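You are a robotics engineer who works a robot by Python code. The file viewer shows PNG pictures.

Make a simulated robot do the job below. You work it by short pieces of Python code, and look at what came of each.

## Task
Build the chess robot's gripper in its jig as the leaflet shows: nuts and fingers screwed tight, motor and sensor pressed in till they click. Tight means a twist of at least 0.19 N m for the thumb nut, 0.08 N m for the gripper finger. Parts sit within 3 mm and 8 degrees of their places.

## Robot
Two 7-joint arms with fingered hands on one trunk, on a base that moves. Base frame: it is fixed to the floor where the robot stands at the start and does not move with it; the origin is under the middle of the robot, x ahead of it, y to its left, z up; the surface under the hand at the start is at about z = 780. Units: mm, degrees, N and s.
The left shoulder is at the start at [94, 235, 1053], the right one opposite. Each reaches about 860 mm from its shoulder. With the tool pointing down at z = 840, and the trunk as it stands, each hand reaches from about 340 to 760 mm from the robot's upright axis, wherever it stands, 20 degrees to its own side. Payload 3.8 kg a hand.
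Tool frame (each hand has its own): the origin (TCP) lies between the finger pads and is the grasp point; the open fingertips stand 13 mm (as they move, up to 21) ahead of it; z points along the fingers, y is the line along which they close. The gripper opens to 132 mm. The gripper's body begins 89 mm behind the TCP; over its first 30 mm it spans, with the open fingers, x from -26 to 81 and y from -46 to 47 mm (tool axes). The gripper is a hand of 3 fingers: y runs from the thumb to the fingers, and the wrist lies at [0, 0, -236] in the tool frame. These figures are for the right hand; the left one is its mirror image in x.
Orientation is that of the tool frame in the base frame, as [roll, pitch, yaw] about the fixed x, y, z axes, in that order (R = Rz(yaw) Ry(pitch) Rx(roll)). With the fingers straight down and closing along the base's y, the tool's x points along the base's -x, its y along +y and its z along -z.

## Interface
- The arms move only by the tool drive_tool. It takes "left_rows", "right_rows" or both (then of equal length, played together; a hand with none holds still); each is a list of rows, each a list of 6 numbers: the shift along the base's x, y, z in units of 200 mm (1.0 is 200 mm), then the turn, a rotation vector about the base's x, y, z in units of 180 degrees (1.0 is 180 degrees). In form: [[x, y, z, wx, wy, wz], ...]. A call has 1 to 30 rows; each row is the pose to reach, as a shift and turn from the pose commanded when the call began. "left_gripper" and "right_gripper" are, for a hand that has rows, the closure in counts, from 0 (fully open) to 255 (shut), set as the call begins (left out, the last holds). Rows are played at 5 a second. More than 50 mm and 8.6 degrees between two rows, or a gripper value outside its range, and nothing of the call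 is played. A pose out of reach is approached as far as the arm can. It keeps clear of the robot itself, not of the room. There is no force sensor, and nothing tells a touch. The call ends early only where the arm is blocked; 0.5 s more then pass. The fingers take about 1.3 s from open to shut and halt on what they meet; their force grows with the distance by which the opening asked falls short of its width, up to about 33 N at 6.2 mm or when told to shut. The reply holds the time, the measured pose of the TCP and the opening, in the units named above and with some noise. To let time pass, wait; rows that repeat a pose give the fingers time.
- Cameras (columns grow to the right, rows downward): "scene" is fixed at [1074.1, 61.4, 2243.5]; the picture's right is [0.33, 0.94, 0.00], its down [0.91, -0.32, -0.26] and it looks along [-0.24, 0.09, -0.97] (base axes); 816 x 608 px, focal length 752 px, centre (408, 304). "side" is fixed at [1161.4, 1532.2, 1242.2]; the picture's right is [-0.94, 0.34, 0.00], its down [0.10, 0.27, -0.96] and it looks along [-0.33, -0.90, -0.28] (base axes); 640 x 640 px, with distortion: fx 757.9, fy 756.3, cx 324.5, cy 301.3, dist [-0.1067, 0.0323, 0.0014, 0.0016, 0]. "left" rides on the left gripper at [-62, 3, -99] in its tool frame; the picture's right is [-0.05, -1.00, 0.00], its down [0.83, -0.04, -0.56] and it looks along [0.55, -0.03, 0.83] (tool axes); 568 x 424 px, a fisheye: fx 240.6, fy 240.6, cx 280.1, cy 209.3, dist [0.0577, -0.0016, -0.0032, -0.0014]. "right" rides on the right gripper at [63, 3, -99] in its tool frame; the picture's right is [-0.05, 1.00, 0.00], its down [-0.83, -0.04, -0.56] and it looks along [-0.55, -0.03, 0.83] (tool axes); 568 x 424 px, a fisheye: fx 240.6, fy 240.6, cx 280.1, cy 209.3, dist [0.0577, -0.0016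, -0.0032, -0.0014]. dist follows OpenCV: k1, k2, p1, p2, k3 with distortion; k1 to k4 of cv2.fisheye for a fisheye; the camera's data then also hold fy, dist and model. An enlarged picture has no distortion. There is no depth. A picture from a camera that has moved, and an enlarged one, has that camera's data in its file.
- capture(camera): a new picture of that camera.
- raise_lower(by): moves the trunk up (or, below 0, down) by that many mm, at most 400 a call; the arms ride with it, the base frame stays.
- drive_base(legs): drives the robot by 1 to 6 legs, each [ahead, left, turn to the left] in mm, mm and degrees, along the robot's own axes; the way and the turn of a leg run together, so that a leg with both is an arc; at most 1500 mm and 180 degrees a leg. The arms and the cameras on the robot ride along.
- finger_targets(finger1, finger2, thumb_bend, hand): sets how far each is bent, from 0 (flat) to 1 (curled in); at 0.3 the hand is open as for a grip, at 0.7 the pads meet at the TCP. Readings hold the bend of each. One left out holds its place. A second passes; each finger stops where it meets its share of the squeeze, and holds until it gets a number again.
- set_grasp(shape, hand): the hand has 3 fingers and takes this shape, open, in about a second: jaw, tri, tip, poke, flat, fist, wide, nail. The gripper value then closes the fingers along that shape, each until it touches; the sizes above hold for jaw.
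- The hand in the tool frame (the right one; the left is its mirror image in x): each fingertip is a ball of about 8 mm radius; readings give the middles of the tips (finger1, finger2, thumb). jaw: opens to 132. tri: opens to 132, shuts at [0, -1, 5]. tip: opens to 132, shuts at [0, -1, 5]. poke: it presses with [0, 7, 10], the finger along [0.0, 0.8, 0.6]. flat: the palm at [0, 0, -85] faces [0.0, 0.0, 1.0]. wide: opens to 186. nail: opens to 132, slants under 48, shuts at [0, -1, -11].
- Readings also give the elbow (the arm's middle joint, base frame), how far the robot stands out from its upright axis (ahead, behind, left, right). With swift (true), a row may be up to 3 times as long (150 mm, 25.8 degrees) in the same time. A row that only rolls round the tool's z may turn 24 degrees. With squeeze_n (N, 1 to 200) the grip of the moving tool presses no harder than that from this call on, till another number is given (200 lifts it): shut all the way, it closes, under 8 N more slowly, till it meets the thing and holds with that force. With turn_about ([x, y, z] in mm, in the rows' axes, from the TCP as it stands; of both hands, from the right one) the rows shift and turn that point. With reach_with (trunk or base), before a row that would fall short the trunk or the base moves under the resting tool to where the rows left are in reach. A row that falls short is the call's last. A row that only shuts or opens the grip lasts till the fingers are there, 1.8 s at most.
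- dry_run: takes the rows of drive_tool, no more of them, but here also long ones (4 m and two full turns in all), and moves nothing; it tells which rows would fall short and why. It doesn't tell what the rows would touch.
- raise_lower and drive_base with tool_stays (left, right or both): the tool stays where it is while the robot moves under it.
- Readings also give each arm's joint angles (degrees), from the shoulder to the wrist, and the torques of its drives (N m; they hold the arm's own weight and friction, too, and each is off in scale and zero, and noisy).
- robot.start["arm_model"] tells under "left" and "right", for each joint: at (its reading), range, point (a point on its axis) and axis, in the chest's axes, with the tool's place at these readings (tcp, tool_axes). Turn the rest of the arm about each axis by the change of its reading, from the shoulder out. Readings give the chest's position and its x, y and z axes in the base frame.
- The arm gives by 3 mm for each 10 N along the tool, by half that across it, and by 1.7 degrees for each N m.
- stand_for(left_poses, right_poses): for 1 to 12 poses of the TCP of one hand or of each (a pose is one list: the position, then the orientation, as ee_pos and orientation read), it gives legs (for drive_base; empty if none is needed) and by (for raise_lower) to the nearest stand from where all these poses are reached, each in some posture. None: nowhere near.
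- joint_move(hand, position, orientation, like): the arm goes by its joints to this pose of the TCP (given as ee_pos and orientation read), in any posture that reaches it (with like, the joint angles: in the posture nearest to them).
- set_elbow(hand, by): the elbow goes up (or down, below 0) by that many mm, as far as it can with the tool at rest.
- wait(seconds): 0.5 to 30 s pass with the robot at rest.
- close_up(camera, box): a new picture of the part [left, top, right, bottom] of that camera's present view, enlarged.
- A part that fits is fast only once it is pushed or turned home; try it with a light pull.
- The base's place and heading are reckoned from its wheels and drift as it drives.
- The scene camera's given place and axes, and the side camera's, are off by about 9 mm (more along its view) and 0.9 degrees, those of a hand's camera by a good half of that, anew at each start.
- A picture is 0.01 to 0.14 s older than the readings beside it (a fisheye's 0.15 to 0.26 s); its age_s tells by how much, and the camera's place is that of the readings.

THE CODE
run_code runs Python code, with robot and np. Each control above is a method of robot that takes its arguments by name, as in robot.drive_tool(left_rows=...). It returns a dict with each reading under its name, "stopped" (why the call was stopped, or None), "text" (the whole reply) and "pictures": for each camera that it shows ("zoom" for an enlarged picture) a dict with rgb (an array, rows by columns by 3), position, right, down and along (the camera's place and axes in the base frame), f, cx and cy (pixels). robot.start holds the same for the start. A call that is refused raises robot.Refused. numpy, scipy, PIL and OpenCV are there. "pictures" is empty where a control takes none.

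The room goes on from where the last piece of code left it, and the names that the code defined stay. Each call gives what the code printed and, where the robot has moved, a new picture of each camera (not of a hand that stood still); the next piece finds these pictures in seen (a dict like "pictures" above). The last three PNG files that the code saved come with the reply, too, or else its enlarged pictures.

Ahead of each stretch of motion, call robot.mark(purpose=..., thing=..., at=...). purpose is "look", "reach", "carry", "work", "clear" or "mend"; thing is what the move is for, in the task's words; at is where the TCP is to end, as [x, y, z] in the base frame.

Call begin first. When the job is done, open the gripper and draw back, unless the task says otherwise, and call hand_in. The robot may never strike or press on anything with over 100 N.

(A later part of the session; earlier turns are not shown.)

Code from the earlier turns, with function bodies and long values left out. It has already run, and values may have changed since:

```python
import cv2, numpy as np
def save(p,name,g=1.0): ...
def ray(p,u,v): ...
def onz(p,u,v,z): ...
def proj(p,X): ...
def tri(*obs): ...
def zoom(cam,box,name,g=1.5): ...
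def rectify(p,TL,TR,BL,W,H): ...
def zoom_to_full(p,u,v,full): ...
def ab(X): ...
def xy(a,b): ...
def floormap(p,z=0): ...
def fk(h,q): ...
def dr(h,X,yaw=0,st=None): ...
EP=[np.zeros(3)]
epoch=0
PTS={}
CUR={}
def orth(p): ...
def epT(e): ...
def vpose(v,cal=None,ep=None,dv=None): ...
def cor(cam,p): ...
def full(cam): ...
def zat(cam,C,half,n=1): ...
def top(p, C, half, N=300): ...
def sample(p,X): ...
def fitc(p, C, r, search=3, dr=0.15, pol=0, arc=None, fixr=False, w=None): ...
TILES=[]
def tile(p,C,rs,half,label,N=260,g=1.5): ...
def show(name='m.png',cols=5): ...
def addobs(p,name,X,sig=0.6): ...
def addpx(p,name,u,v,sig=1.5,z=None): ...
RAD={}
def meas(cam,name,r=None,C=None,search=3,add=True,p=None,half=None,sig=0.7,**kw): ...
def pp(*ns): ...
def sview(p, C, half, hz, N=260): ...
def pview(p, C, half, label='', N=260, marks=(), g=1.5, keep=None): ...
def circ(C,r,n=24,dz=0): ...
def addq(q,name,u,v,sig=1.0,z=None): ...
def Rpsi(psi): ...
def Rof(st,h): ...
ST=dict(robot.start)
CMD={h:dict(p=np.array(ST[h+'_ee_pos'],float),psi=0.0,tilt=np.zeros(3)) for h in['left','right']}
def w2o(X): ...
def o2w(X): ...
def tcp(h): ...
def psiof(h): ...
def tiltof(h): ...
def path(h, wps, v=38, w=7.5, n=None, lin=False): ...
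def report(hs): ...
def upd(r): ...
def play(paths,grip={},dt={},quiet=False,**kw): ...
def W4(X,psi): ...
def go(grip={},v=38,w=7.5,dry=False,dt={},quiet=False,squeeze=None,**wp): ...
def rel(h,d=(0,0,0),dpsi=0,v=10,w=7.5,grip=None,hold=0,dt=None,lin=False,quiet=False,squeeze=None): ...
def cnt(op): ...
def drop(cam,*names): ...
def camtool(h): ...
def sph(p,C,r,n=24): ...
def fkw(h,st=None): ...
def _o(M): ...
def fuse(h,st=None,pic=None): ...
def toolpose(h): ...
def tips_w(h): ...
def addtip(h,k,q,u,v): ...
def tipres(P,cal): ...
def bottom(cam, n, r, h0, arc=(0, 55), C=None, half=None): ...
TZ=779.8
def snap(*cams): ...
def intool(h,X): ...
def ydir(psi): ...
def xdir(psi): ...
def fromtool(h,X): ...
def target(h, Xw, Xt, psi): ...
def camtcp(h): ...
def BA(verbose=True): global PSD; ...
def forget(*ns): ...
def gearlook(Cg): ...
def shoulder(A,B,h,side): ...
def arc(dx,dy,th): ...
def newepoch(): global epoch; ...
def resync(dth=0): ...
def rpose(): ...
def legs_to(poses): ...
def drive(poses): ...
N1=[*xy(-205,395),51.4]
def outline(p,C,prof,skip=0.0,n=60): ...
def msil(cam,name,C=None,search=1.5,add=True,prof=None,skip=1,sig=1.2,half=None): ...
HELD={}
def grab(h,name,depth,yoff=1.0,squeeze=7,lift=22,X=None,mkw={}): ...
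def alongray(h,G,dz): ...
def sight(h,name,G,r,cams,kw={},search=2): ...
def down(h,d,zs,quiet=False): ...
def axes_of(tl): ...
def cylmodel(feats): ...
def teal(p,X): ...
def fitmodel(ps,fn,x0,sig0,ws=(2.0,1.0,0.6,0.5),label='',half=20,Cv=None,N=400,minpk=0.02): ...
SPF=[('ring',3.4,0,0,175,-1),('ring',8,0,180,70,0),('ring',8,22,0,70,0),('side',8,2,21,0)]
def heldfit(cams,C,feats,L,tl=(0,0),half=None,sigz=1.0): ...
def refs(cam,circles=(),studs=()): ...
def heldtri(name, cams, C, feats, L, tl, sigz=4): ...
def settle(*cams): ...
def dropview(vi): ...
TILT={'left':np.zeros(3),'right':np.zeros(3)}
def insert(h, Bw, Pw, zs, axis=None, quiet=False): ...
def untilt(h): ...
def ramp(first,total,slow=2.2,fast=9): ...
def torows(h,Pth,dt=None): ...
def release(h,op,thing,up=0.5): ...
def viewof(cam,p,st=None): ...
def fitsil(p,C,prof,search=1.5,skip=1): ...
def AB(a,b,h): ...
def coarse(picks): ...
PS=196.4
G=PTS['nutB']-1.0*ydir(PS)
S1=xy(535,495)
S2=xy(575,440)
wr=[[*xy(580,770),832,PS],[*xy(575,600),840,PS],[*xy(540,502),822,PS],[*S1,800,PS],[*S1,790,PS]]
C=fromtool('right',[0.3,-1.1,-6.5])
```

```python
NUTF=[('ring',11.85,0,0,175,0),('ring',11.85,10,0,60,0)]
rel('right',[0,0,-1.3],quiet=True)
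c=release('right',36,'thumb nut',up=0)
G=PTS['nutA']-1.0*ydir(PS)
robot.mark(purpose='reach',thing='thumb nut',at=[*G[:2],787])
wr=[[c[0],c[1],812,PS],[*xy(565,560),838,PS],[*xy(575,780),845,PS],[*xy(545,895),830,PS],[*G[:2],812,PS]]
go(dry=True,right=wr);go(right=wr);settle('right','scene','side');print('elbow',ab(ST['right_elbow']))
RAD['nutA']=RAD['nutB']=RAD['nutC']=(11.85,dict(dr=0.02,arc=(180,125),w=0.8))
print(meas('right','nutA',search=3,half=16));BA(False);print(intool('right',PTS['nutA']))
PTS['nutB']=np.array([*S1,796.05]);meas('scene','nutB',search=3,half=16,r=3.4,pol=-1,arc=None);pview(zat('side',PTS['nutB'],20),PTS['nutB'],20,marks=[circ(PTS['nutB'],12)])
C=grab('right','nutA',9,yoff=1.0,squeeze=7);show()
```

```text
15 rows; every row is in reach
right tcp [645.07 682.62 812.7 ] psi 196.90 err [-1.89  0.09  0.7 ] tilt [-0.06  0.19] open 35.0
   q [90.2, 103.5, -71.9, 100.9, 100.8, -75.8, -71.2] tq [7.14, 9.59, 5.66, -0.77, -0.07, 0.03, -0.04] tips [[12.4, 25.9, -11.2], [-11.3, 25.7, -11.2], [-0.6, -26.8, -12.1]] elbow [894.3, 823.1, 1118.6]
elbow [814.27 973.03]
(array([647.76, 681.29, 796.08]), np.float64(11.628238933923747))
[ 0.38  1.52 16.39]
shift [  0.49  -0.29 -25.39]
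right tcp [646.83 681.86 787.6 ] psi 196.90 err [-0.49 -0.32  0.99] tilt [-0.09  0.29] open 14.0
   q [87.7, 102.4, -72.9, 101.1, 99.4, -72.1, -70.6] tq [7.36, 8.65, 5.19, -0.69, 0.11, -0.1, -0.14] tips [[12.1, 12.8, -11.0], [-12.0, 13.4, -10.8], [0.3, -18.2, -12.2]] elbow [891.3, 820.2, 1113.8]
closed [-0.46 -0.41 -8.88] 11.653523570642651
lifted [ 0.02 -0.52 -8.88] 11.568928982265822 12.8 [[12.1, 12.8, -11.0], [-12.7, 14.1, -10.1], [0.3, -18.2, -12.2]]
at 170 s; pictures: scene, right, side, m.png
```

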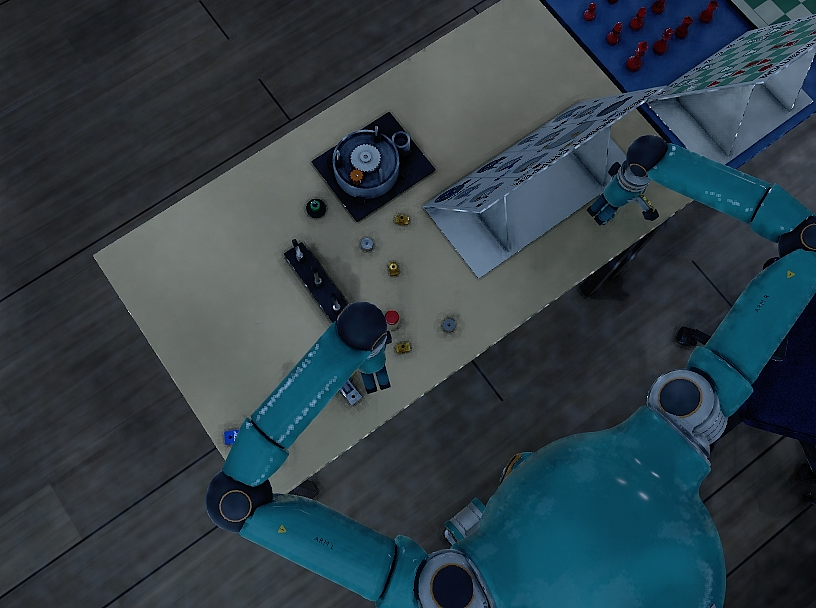

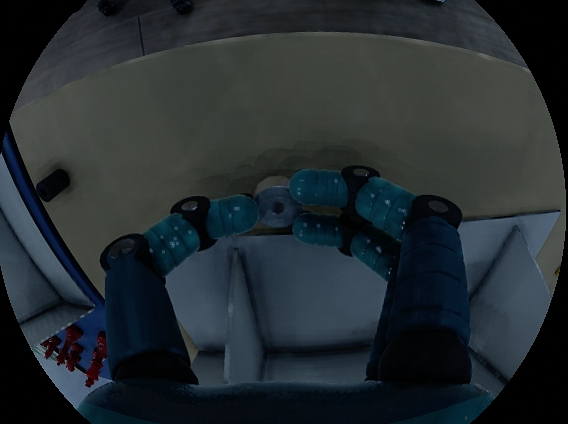

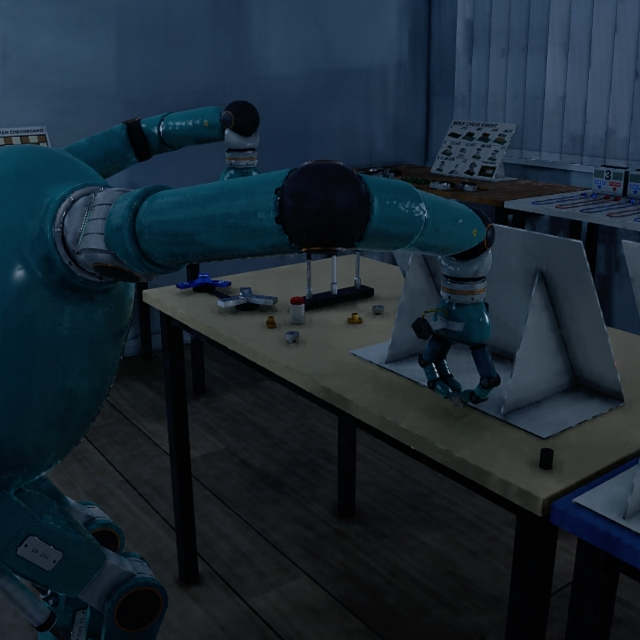

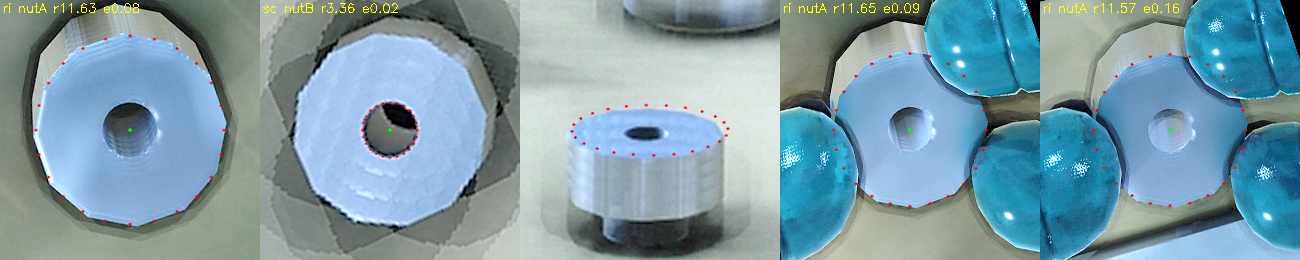

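```python
forget('nutA')
robot.mark(purpose='carry',thing='thumb nut',at=[*S2,788])
wr=[[*xy(560,870),832,PS],[*xy(582,600),842,PS],[*xy(577,455),826,PS],[*S2,802,PS],[*S2,787.4,PS]]
go(dry=True,right=wr,v=32);go(right=wr,v=32)
c=release('right',36,'thumb nut',up=0)
G=PTS['sp3']-1.5*ydir(140)
robot.mark(purpose='reach',thing='spacer',at=[*G[:2],789])
wr=[[c[0],c[1],815,PS],[*xy(585,520),842,PS],[*xy(590,800),852,180],[*xy(565,1040),845,145],[*G[:2],817,140]]
go(dry=True,right=wr);go(right=wr,grip={'right':cnt(29)});settle('right','scene','side');print('elbow',ab(ST['right_elbow']))
RAD['sp3']=(3.4,dict(pol=-1,dr=0.06));print(meas('right','sp3',search=4,half=12));BA(False);print(intool('right',PTS['sp3']))
PTS['nutA']=np.array([*S2,796.05]);print(meas('scene','nutA',search=3,half=16,r=3.4,pol=-1,arc=None));pview(zat('side',PTS['nutA'],20),PTS['nutA'],20,marks=[circ(PTS['nutA'],12)]);show()
```

```text
19 rows; every row is in reach
right tcp [814.96 244.34 788.1 ] psi 196.90 err [-0.55 -1.81  0.7 ] tilt [-0.06  0.19] open 13.3
   q [112.4, 41.5, -77.8, 111.5, 87.5, -86.1, 3.6] tq [13.21, 3.85, 4.99, 1.15, 0.21, -0.19, -0.11] tips [[12.1, 12.8, -11.0], [-12.3, 13.7, -11.1], [0.3, -18.2, -12.2]] elbow [741.1, 532.9, 1043.4]
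21 rows; every row is in reach
right tcp [616.18 847.43 817.7 ] psi 140.90 err [0.41 0.51 0.7 ] tilt [0.06 0.08] open 28.4
   q [84.1, 105.0, -73.3, 71.3, 109.8, -76.5, -48.3] tq [7.4, 11.87, 5.27, -1.25, -0.06, 0.07, -0.12] tips [[12.0, 22.3, -11.3], [-10.8, 23.2, -11.2], [0.0, -23.4, -12.7]] elbow [905.3, 830.3, 1112.5]
elbow [823.92 974.68]
(array([614.76, 844.24, 802.12]), np.float64(3.350729760633273))
[ 1.44  2.91 14.31]
(array([815.4 , 245.6 , 796.05]), np.float64(3.3465515469150433))
at 181 s; pictures: scene, right, side, m.png
```

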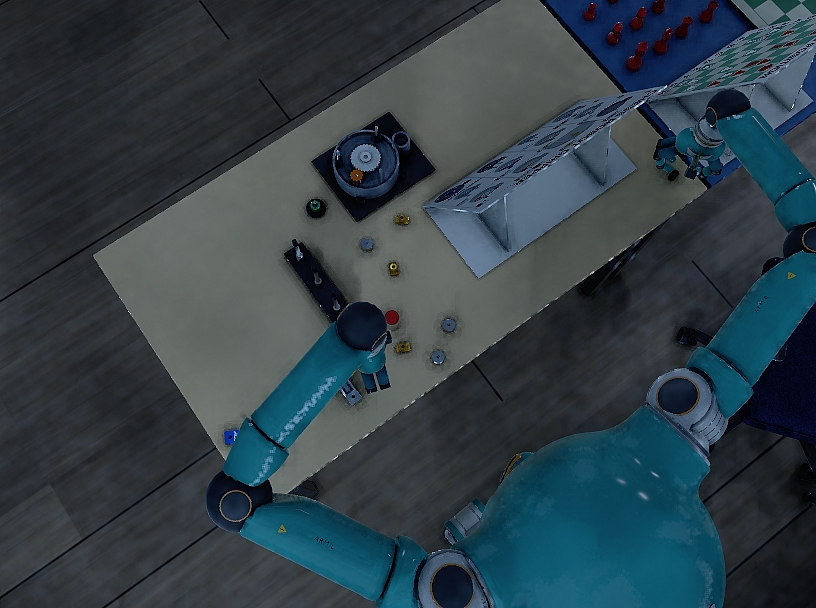

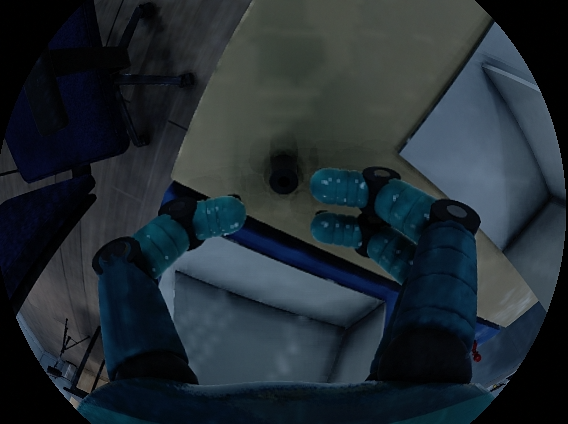

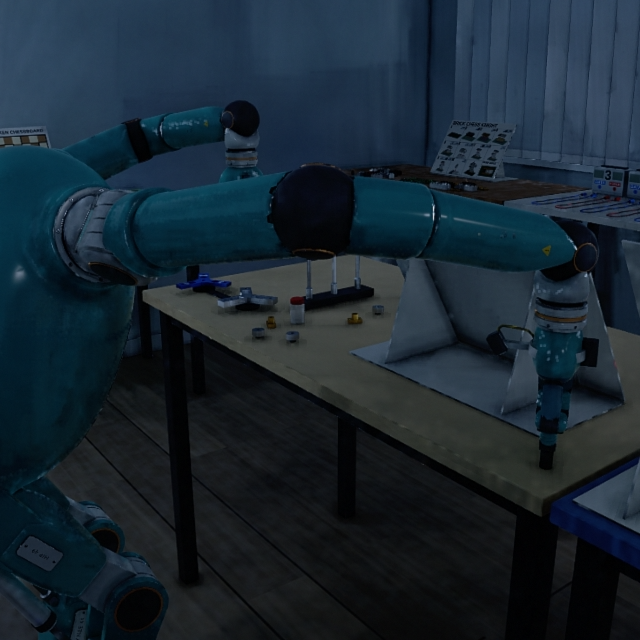

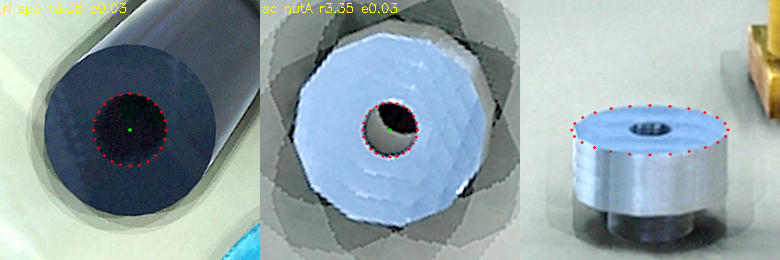

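```python
C=grab('right','sp3',12.5,yoff=1.5,squeeze=6)
print(C)
print(heldfit(['right'],C,SPF,22))
forget('sp3')
report()
print(CMD, rpose() if callable(rpose) else rpose)
```

```text
shift [  0.18  -1.95 -26.81]
right tcp [615.6  845.76 790.2 ] psi 140.90 err [-0.29  0.46  0.01] tilt [-0.01  0.14] open 6.1
   q [81.5, 103.8, -74.2, 71.9, 110.2, -72.6, -47.9] tq [6.87, 11.7, 4.78, -1.5, 0.14, -0.05, -0.17] tips [[12.5, 8.1, -11.2], [-11.3, 10.8, -10.2], [0.3, -14.3, -12.5]] elbow [901.9, 828.0, 1105.0]
closed [ -0.26   0.44 -12.71] 3.2994294476757435
lifted [ -0.26   0.6  -12.71] 3.271203161078179 5.7 [[12.6, 6.9, -11.1], [-12.5, 10.0, -11.3], [0.3, -14.3, -12.5]]
[615.54 844.72 825.05]
top [614.85 845.32 823.76] bottom [616.3  845.91 801.82] tilt deg [-3.79 -1.54] sd [0.14 0.14 0.28] [0.21 0.21]
(array([614.85, 845.32, 823.76,  -0.07,  -0.03]), array([616.3 , 845.91, 801.82]))
Traceback (most recent call last):
  File "code83", line 5, in <module>
    report()
    ~~~~~~^^
TypeError: report() missing 1 required positional argument: 'hs'
at 185 s; pictures: scene, right, side, 890_zoom.png, 891_zoom.png, 892_zoom.png
```

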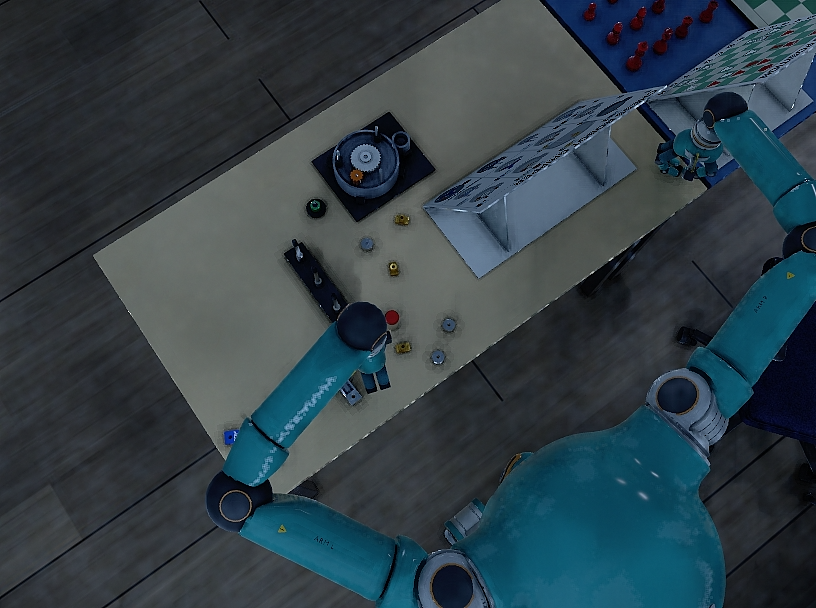

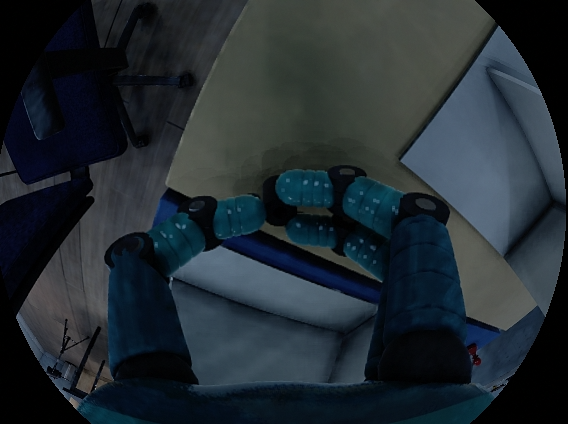

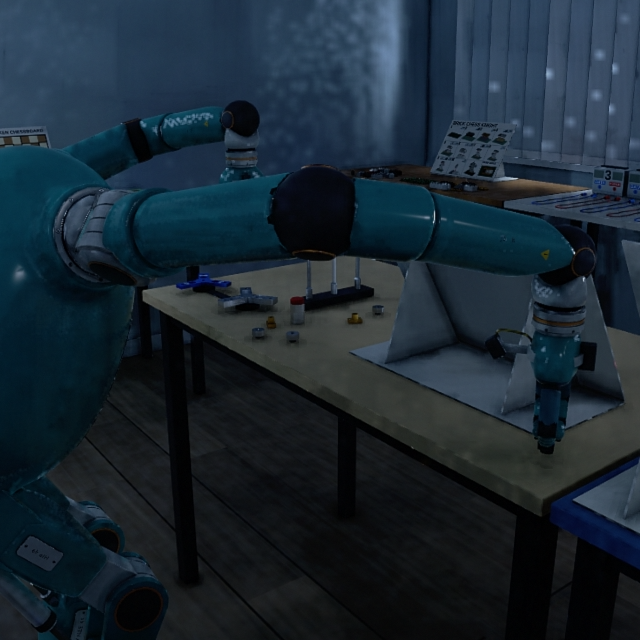

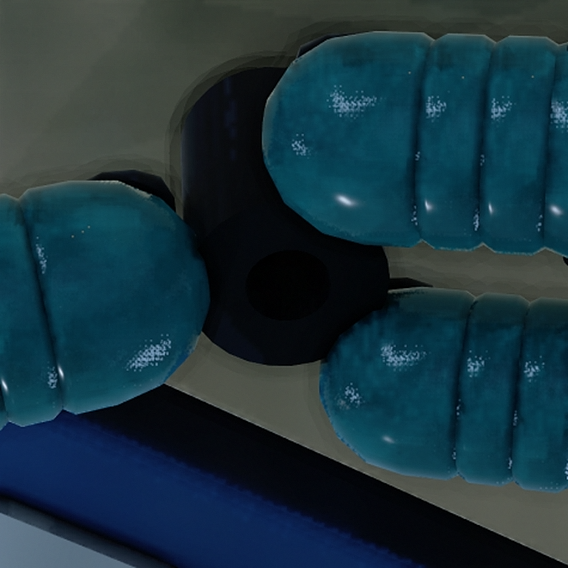

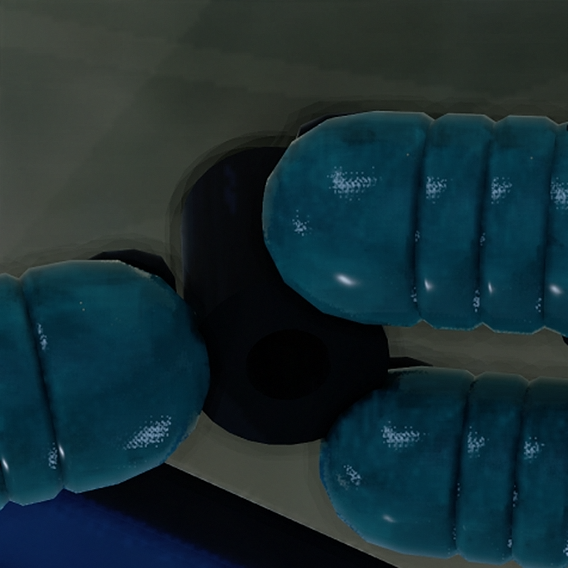

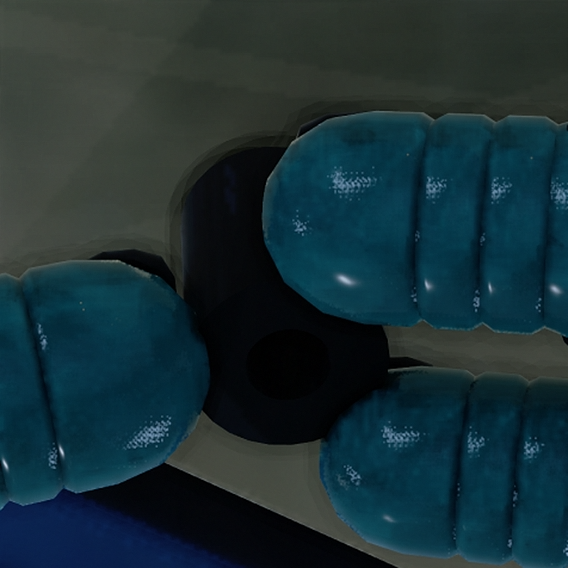

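```python
import inspect
print(CMD, TILT)
print(rpose() if callable(rpose) else rpose)
```

```text
{'left': {'p': array([808.54, 112.05, 934.03]), 'psi': np.float64(268.9996509345041), 'tilt': array([0., 0., 0.])}, 'right': {'p': array([611.59, 841.24, 812.19]), 'psi': np.float64(140.67799863097636), 'tilt': array([0., 0., 0.])}} {'left': array([0., 0., 0.]), 'right': array([0., 0., 0.])}
[1216.46  351.18 -164.88]
at 185 s; pictures: none, as the robot has not moved
```

```python
wp=[[*xy(575,1062),880,150],[*xy(612,930),955,195],[*xy(605,549),965,283.5]]
ps=go(right=wp,dry=True)
print(np.round([[*ab(o2w(p[:3])),p[2],p[3]] for p in ps['right']],0))
print(legs_to([AB(960,-100,145),AB(660,-380,105),AB(-50,-380,80),AB(-300,-100,55),N1]))
```

```text
23 rows; every row is in reach
[[ 554. 1071.  818.  141.]
 [ 559. 1069.  835.  143.]
 [ 568. 1065.  863.  147.]
 [ 581. 1057.  891.  154.]
 [ 591. 1041.  911.  162.]
 [ 598. 1020.  926.  169.]
 [ 603.  995.  939.  177.]
 [ 607.  969.  948.  184.]
 [ 610.  943.  954.  192.]
 [ 614.  918.  956.  199.]
 [ 616.  891.  957.  207.]
 [ 618.  864.  959.  214.]
 [ 620.  835.  960.  222.]
 [ 621.  805.  961.  229.]
 [ 621.  773.  962.  237.]
 [ 620.  741.  963.  244.]
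 [ 619.  707.  964.  252.]
 [ 617.  673.  964.  259.]
 [ 615.  637.  965.  267.]
 [ 611.  600.  965.  274.]
 [ 608.  572.  965.  280.]
 [ 606.  554.  965.  283.]
 [ 605.  549.  965.  284.]]
[[-138.3357463717109, 518.0368003184545, -33.71824301567392], [-58.36452749776254, 414.7387892066173, -40.0], [31.400238796575213, 714.9848015726778, -25.0], [164.40536882221855, 340.78128276802914, -25.0], [419.3973958831746, 284.18057993463947, -20.0]]
at 185 s; pictures: scene, side
```

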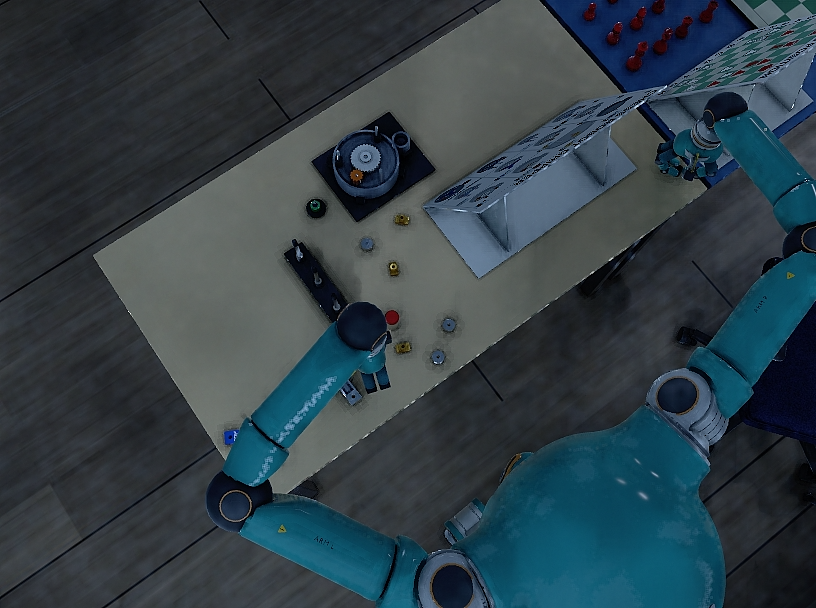

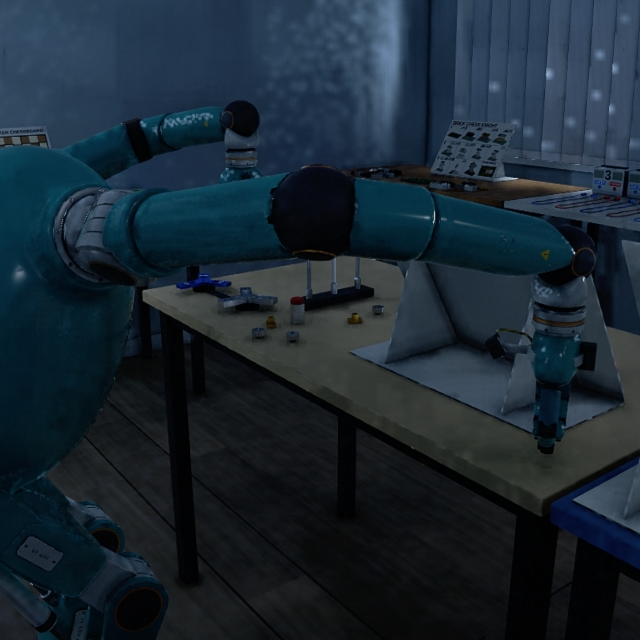

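```python
robot.mark(purpose='carry',thing='third spacer',at=[440,259,872])
go(right=wp)
print(ST['stands out'])
r=drive([AB(960,-100,145),AB(660,-380,105),AB(-50,-380,80),AB(-300,-100,55)])
print(r['text'][:300])
```

```text
right tcp [814.11 358.16 965.6 ] psi 284.20 err [ 0.56 -1.01  0.6 ] tilt [-0.12  0.07] open 5.1
   q [120.0, 63.5, -57.3, 122.8, 111.4, -102.3, -88.1] tq [12.37, 4.2, 5.35, -1.08, -0.01, 0.01, -0.15] tips [[12.6, 6.9, -11.1], [-12.5, 10.0, -11.3], [0.3, -14.3, -12.5]] elbow [762.6, 641.1, 1127.3]
[535.0, 280.0, 464.0, 468.0]
[[-138.34  518.04  -33.72]
 [ -58.36  414.74  -40.  ]
 [  31.4   714.98  -25.  ]
 [ 164.41  340.78  -25.  ]]
robot [152.3, -561.5, 73.6] [ 139.94 -551.88   72.92] [535.0, 280.0, 464.0, 469.0]
time_s: 208.7
left_ee_pos: [167.5, -82.6, 933.8]
left_orientation: [179.9, -0.2, -33.5]
left_opening: 23.7
left_shape: nail
left_bend: [0.68, 0.68, 0.52]
left_fingertips: [[-12.2, 19.9, -10.3], [11.7, 20.5, -11.1], [0.8, -21.6, -12.0]]
left_joint angles: [119.1, 63.4, -65.7, 110.7, -75.7, 98.3, 59.3
at 209 s; pictures: scene, right, left, side
```

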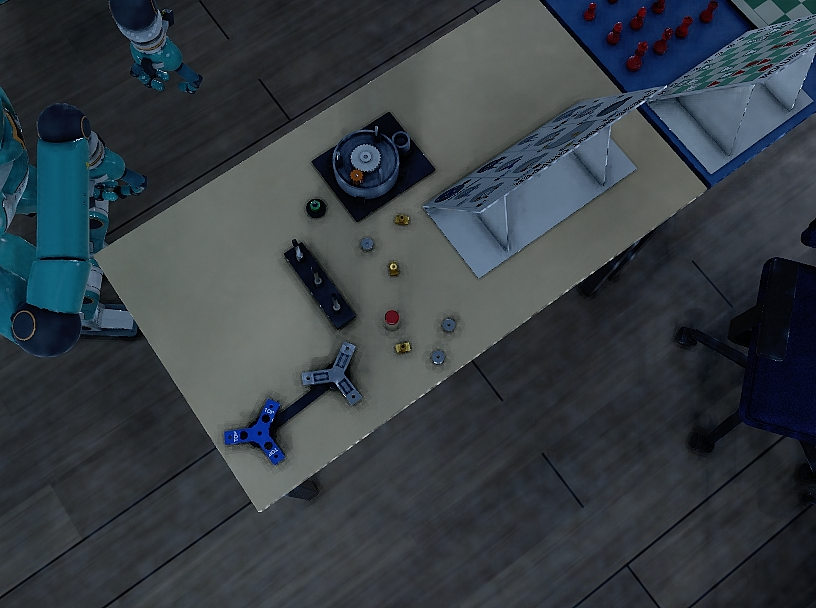

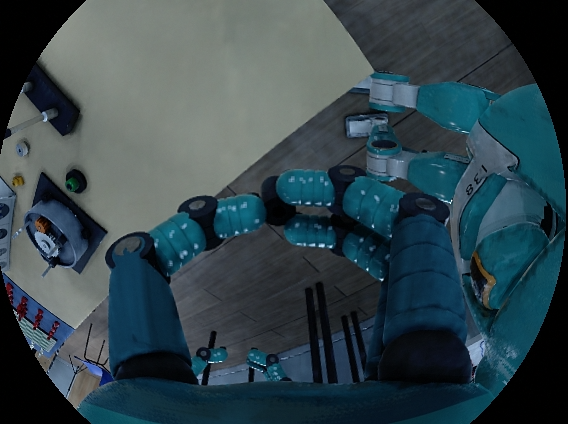

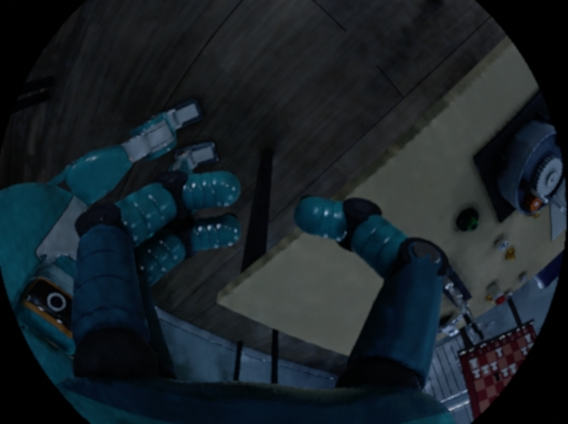

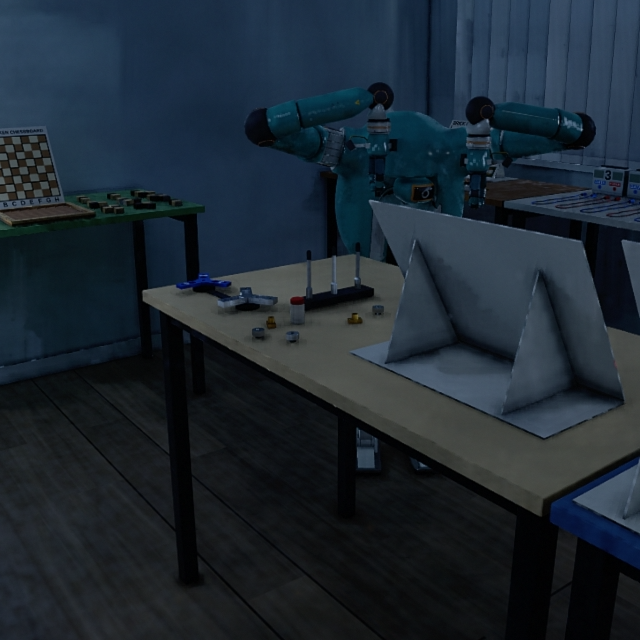

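```python
snap('left','right')
PTS['c1']=np.array([*xy(0,0),TZ])
print(EP)
for cam,d in {'right':{'c1':(375,71),'sensor':(72,183)},'left':{'c1':(217,298),'sensor':(471,218)}}.items():
    p=cor(cam,CUR[cam])
    for n,(u,v) in d.items(): print(cam,n,onz(p,u,v,PTS[n][2]),PTS[n],proj(p,PTS[n]))
for cam in ['right','left']:
    for n,hf in [('c1',40),('sensor',40),('pin0',90)]:
        p=zat(cam,PTS[n],hf*1.3);pview(p,PTS[n],hf,cam+n,marks=[PTS[n][None]],N=300)
show('a.png',3)
```

```text
[array([0., 0., 0.]), array([0.  , 0.08, 0.04]), array([-3.26,  6.08, -0.68]), array([-3.26,  6.08, -0.68])]
right c1 [ 379.13 -339.03  779.8 ] [ 388.  -338.2  779.8] [[372.29  63.91]]
right sensor [424.36 107.31 802.38] [436.95 117.02 802.38] [[ 64.65 178.9 ]]
left c1 [ 365.15 -326.71  779.8 ] [ 388.  -338.2  779.8] [[220.43 305.67]]
left sensor [401.33 114.82 802.38] [436.95 117.02 802.38] [[472.61 233.11]]
at 209 s; pictures: a.png
```

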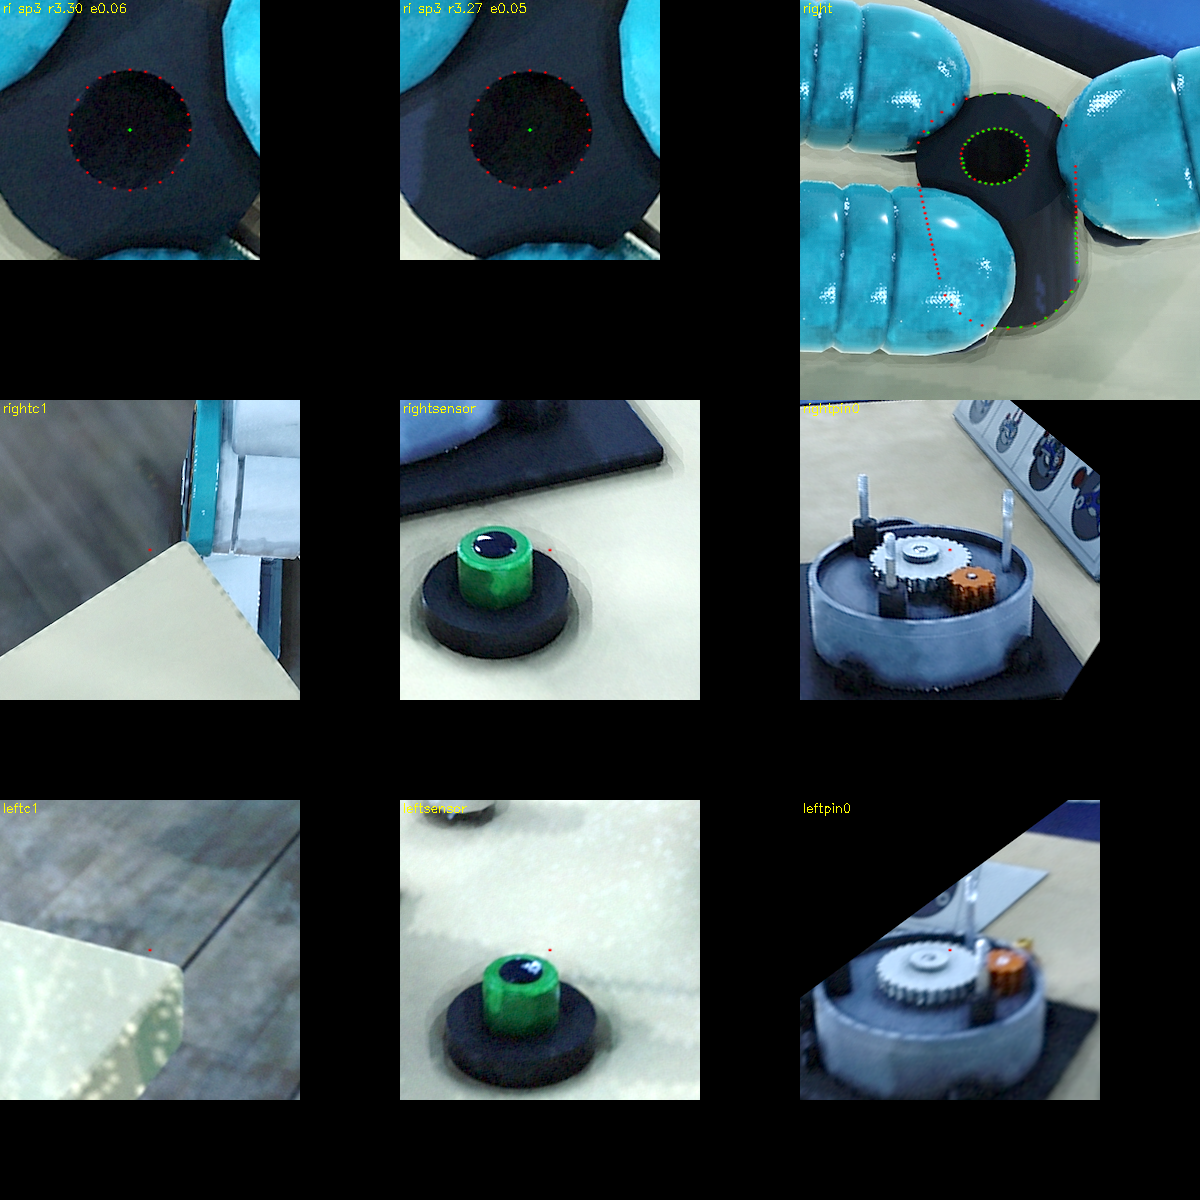

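```python
coarse({'right':{'c1':(375,71),'sensor':(72,183)},'left':{'c1':(217,298),'sensor':(473,222)}})
print(rpose())
for cam in ['right','left']:
    for n,hf in [('c1',40),('sensor',40),('pin0',90)]:
        p=zat(cam,PTS[n],hf*1.3);pview(p,PTS[n],hf,cam+n,marks=[PTS[n][None]],N=300)
show('a.png',3)
r=drive([N1])
settle('left','right','scene')
print(o2w(CMD['right']['p']),CMD['right']['psi'],o2w(CMD['left']['p']),CMD['left']['psi'],EP)
for cam in ['right','left']:
    for n,hf in [('sensor',30),('pin0',80),('cup',30)]:
        p=zat(cam,PTS[n],hf*1.3);pview(p,PTS[n],hf,cam+n,marks=[np.array([PTS[k] for k in ['sensor','pin0','stA','stB','stC','pinseat','cup']])],N=360)
show('b.png',3)
```

```text
EP [12.61  6.14 -0.36] res 11.128180585835196
[ 160.05 -553.48   73.24]
[[440.44 322.13 -21.84]]
robot [57.7, -27.6, 51.8] [ 68.84 -18.99  51.44] [535.0, 280.0, 463.0, 470.0]
[399.62 215.19 965.5 ] 140.39999999999998 [260.57 417.39 935.02] 125.19965093450404 [array([0., 0., 0.]), array([0.  , 0.08, 0.04]), array([-3.26,  6.08, -0.68]), array([12.61,  6.14, -0.36]), array([12.61,  6.14, -0.36])]
at 213 s; pictures: scene, right, left, side, a.png, b.png
```

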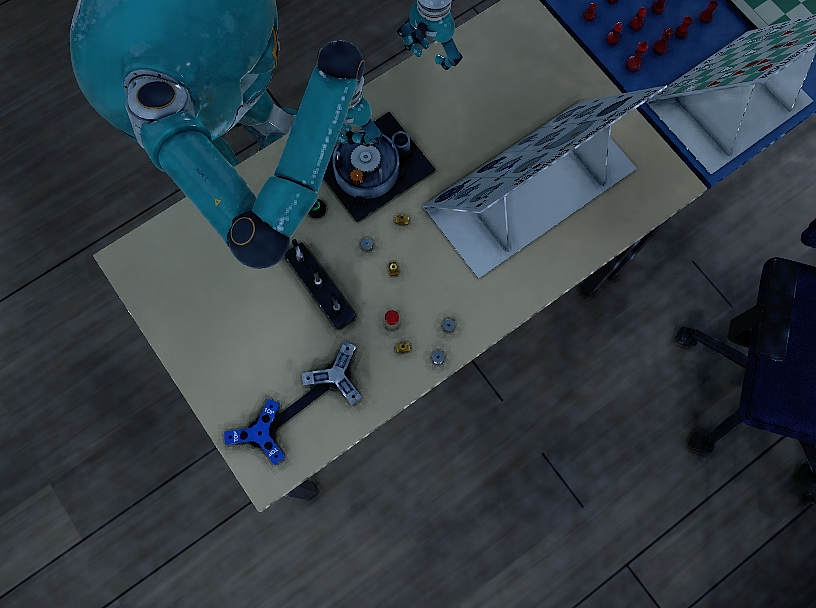

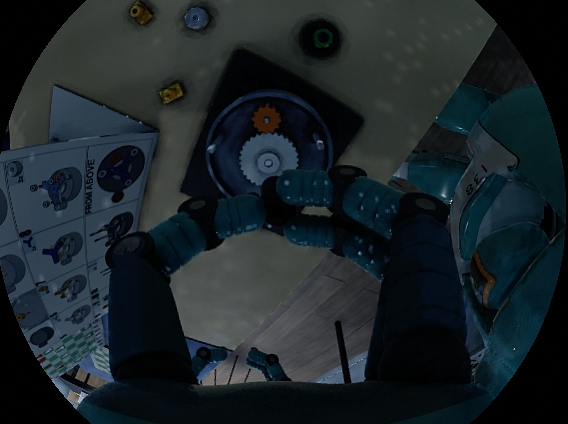

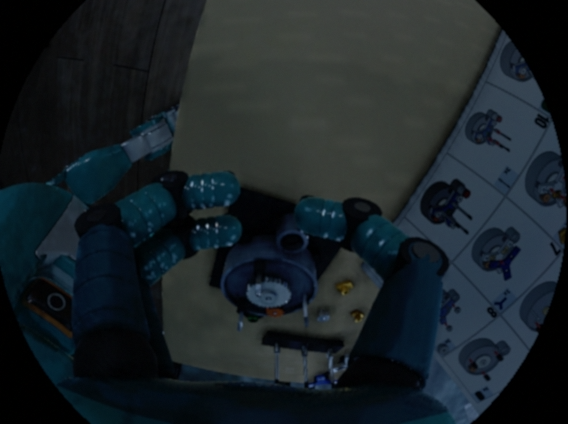

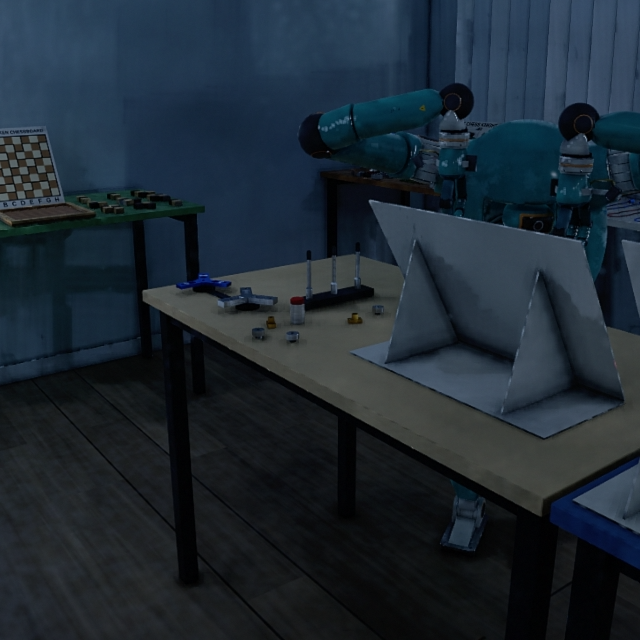

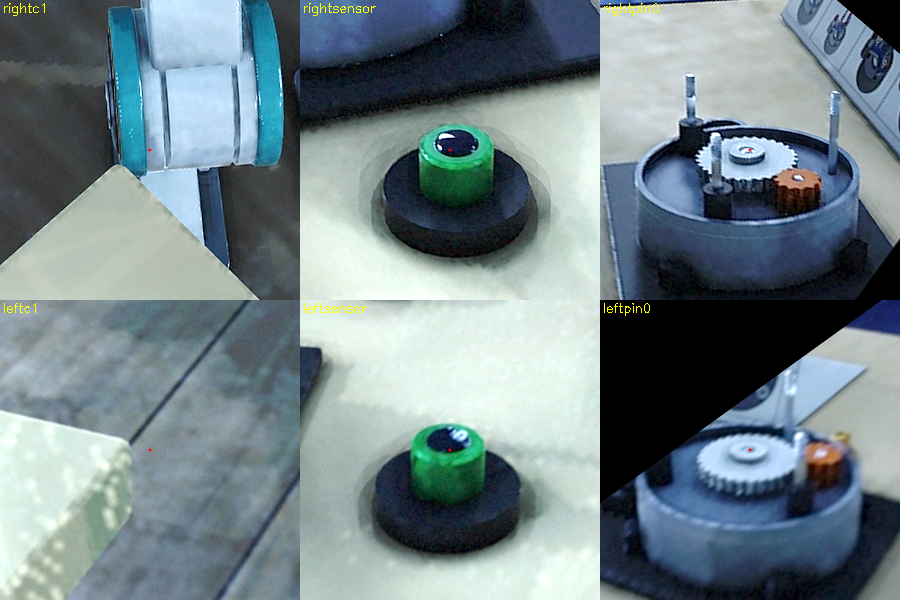

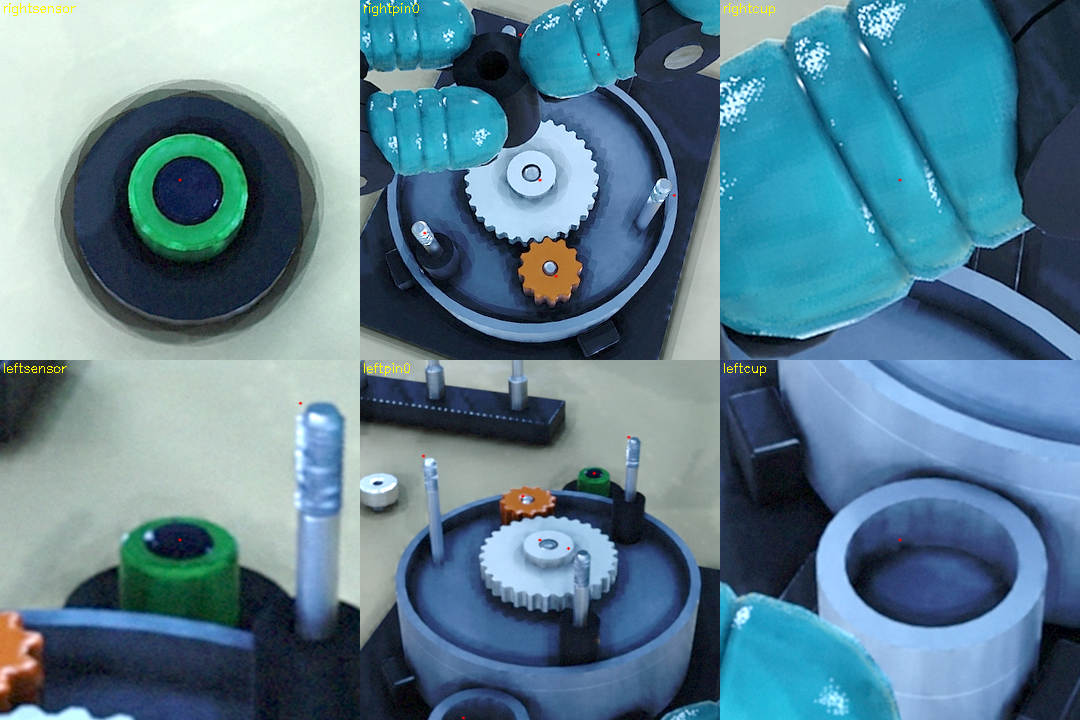

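```python
coarse({'right':{'pin0':(267.5,162),'pinseat':(267,120),'sensor':(322,38),'nutC':(197,17)},'left':{'cup':(292,241)}})
for cam,cs in [('right',['sensor','pinseat','gearhub','nutC','slA']),('left',['cup','gearhub','rim'])]:
    for n in cs: meas(cam,n,search=3,add=False)
for cam,ss in [('left',['stA','stB','stC']),('right',['stA','stC'])]:
    for n in ss: msil(cam,n,search=3,add=False)
show('a.png',5)
```

```text
EP [16.61  3.67 -1.87] res 1.8123423465369228
at 213 s; pictures: a.png
```

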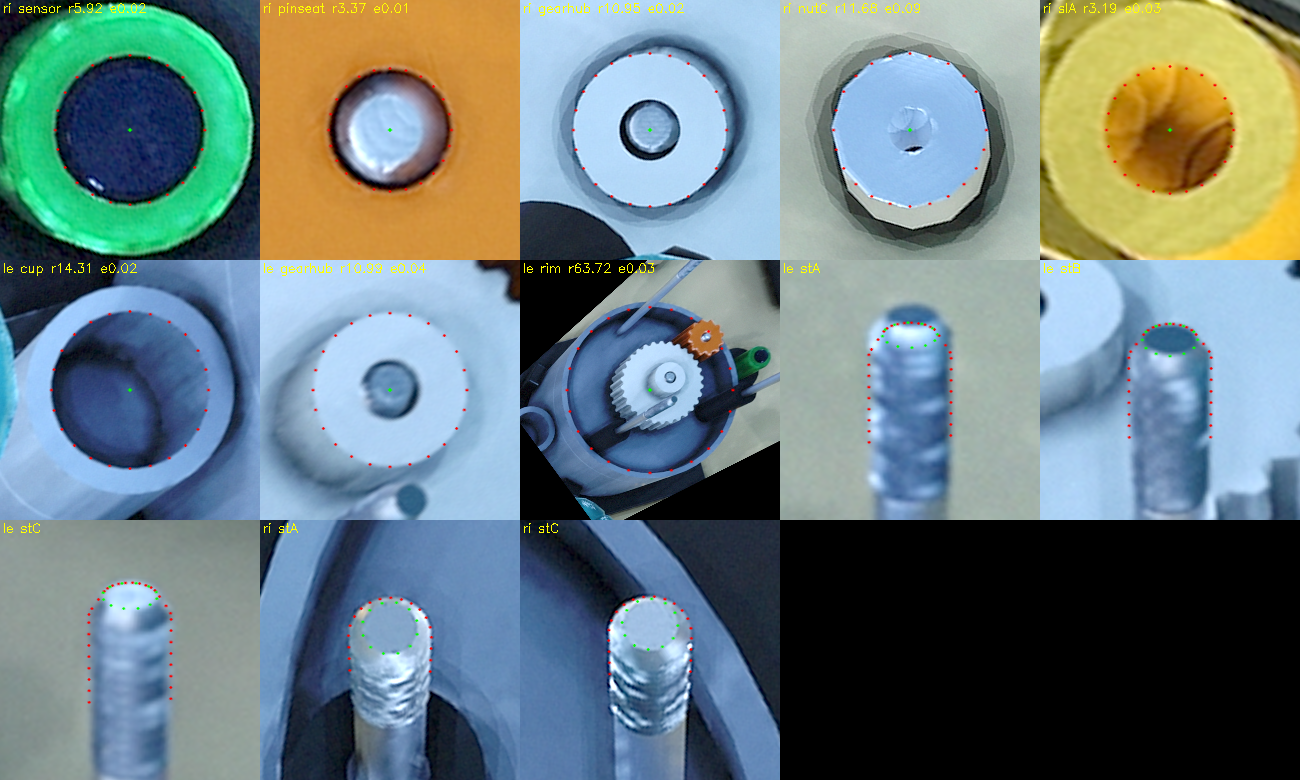

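```python
for cam,cs in [('right',['sensor','pinseat','gearhub','nutC','slA']),('left',['cup','gearhub'])]:
    for n in cs: meas(cam,n,search=3)
for cam,ss in [('left',['stB','stC']),('right',['stA','stC'])]:
    for n in ss: msil(cam,n,search=3)
TILES.clear();BA(False);pp('stA','stB','stC','cup');print(EP[epoch],rpose())
G=HELD['right'];print(G, o2w(CMD['right']['p']),CMD['right']['psi']+EP[epoch][2])
C=fromtool('right',G);x,B=heldfit(['right'],C,SPF,22,tl=(-0.066,-0.027));Gt,Gb=intool('right',x[:3]),intool('right',B);print(Gt,Gb)
show('a.png')
```

```text
stA [375.6  191.19 875.92] +- [0.33 0.33 0.68]
stB [349.3  281.07 875.95] +- [0.37 0.38 0.68]
stC [440.13 259.08 875.97] +- [0.34 0.35 0.68]
cup [363.51 328.26 820.23] +- [0.39 0.41 0.69]
[16.22  3.56 -2.  ] [ 66.03 -10.05  49.8 ]
[ -0.26   0.6  -12.71] [403.37 214.27 965.5 ] 138.39602991832794
top [402.02 214.27 976.13] bottom [403.36 215.53 954.21] tilt deg [-3.5  -3.28] sd [0.12 0.13 0.26] [0.19 0.19]
[ -0.96   0.09 -11.02] [-0.8  -1.69 10.9 ]
at 213 s; pictures: a.png
```

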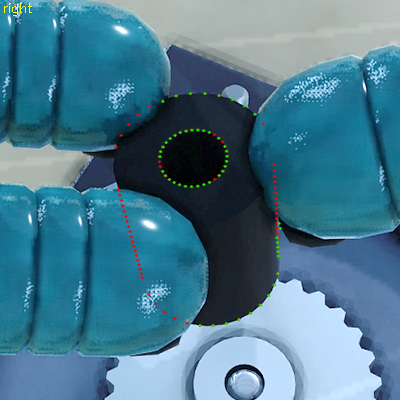

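```python
robot.mark(purpose='carry',thing='third spacer',at=[440,259,843])
tg=target('right',PTS['stC']+[0,0,6.5],[-0.2,-1.3,9.6],139.5);print(tg)
go(right=[[tg[0]-4,tg[1]-5,tg[2]+25,139.5],tg],v=25)
settle('left','right','scene')
refs('right',['pinseat','gearhub','sensor','nutC'],[])
refs('left',['cup','gearhub'],['stB','stC'])
BA(False)
C=fromtool('right',(Gt+G)/2)
T_,B_=heldtri('hs',['right','left'],C,SPF,22,(-0.06,-0.05))
print(PTS['stC'],B_-PTS['stC'],intool('right',T_),intool('right',B_))
show('a.png',5)
```

```text
[np.float64(439.4397745907567), np.float64(257.96160472824175), np.float64(892.0702613143782), 139.5]
right tcp [439.05 258.57 891.5 ] psi 141.50 err [-0.41  0.59 -0.57] tilt [0.06 0.08] open 4.9
   q [110.9, 60.8, -61.8, 116.0, 98.4, -98.2, -98.1] tq [13.52, 4.07, 5.24, -0.03, -0.02, 0.05, -0.12] tips [[12.1, 8.4, -11.4], [-12.5, 10.0, -11.3], [-0.6, -14.1, -11.9]] elbow [601.1, 17.0, 1079.5]
rms 1.39 bad [('right', 108, 'nutC', 15.7)]
rms 1.25 bad [('right', 108, 'sensor', 3.8), ('right', 108, 'nutC', 13.7)]
top [437.52 257.65 902.73] bottom [439.37 258.67 880.9 ] len 21.9 tilt [-4.84 -2.67]
[440.12 259.12 875.99] [-0.76 -0.45  4.91] [ -1.28   0.05 -10.73] [-0.53 -1.91 11.1 ]
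at 215 s; pictures: scene, right, side, a.png
```

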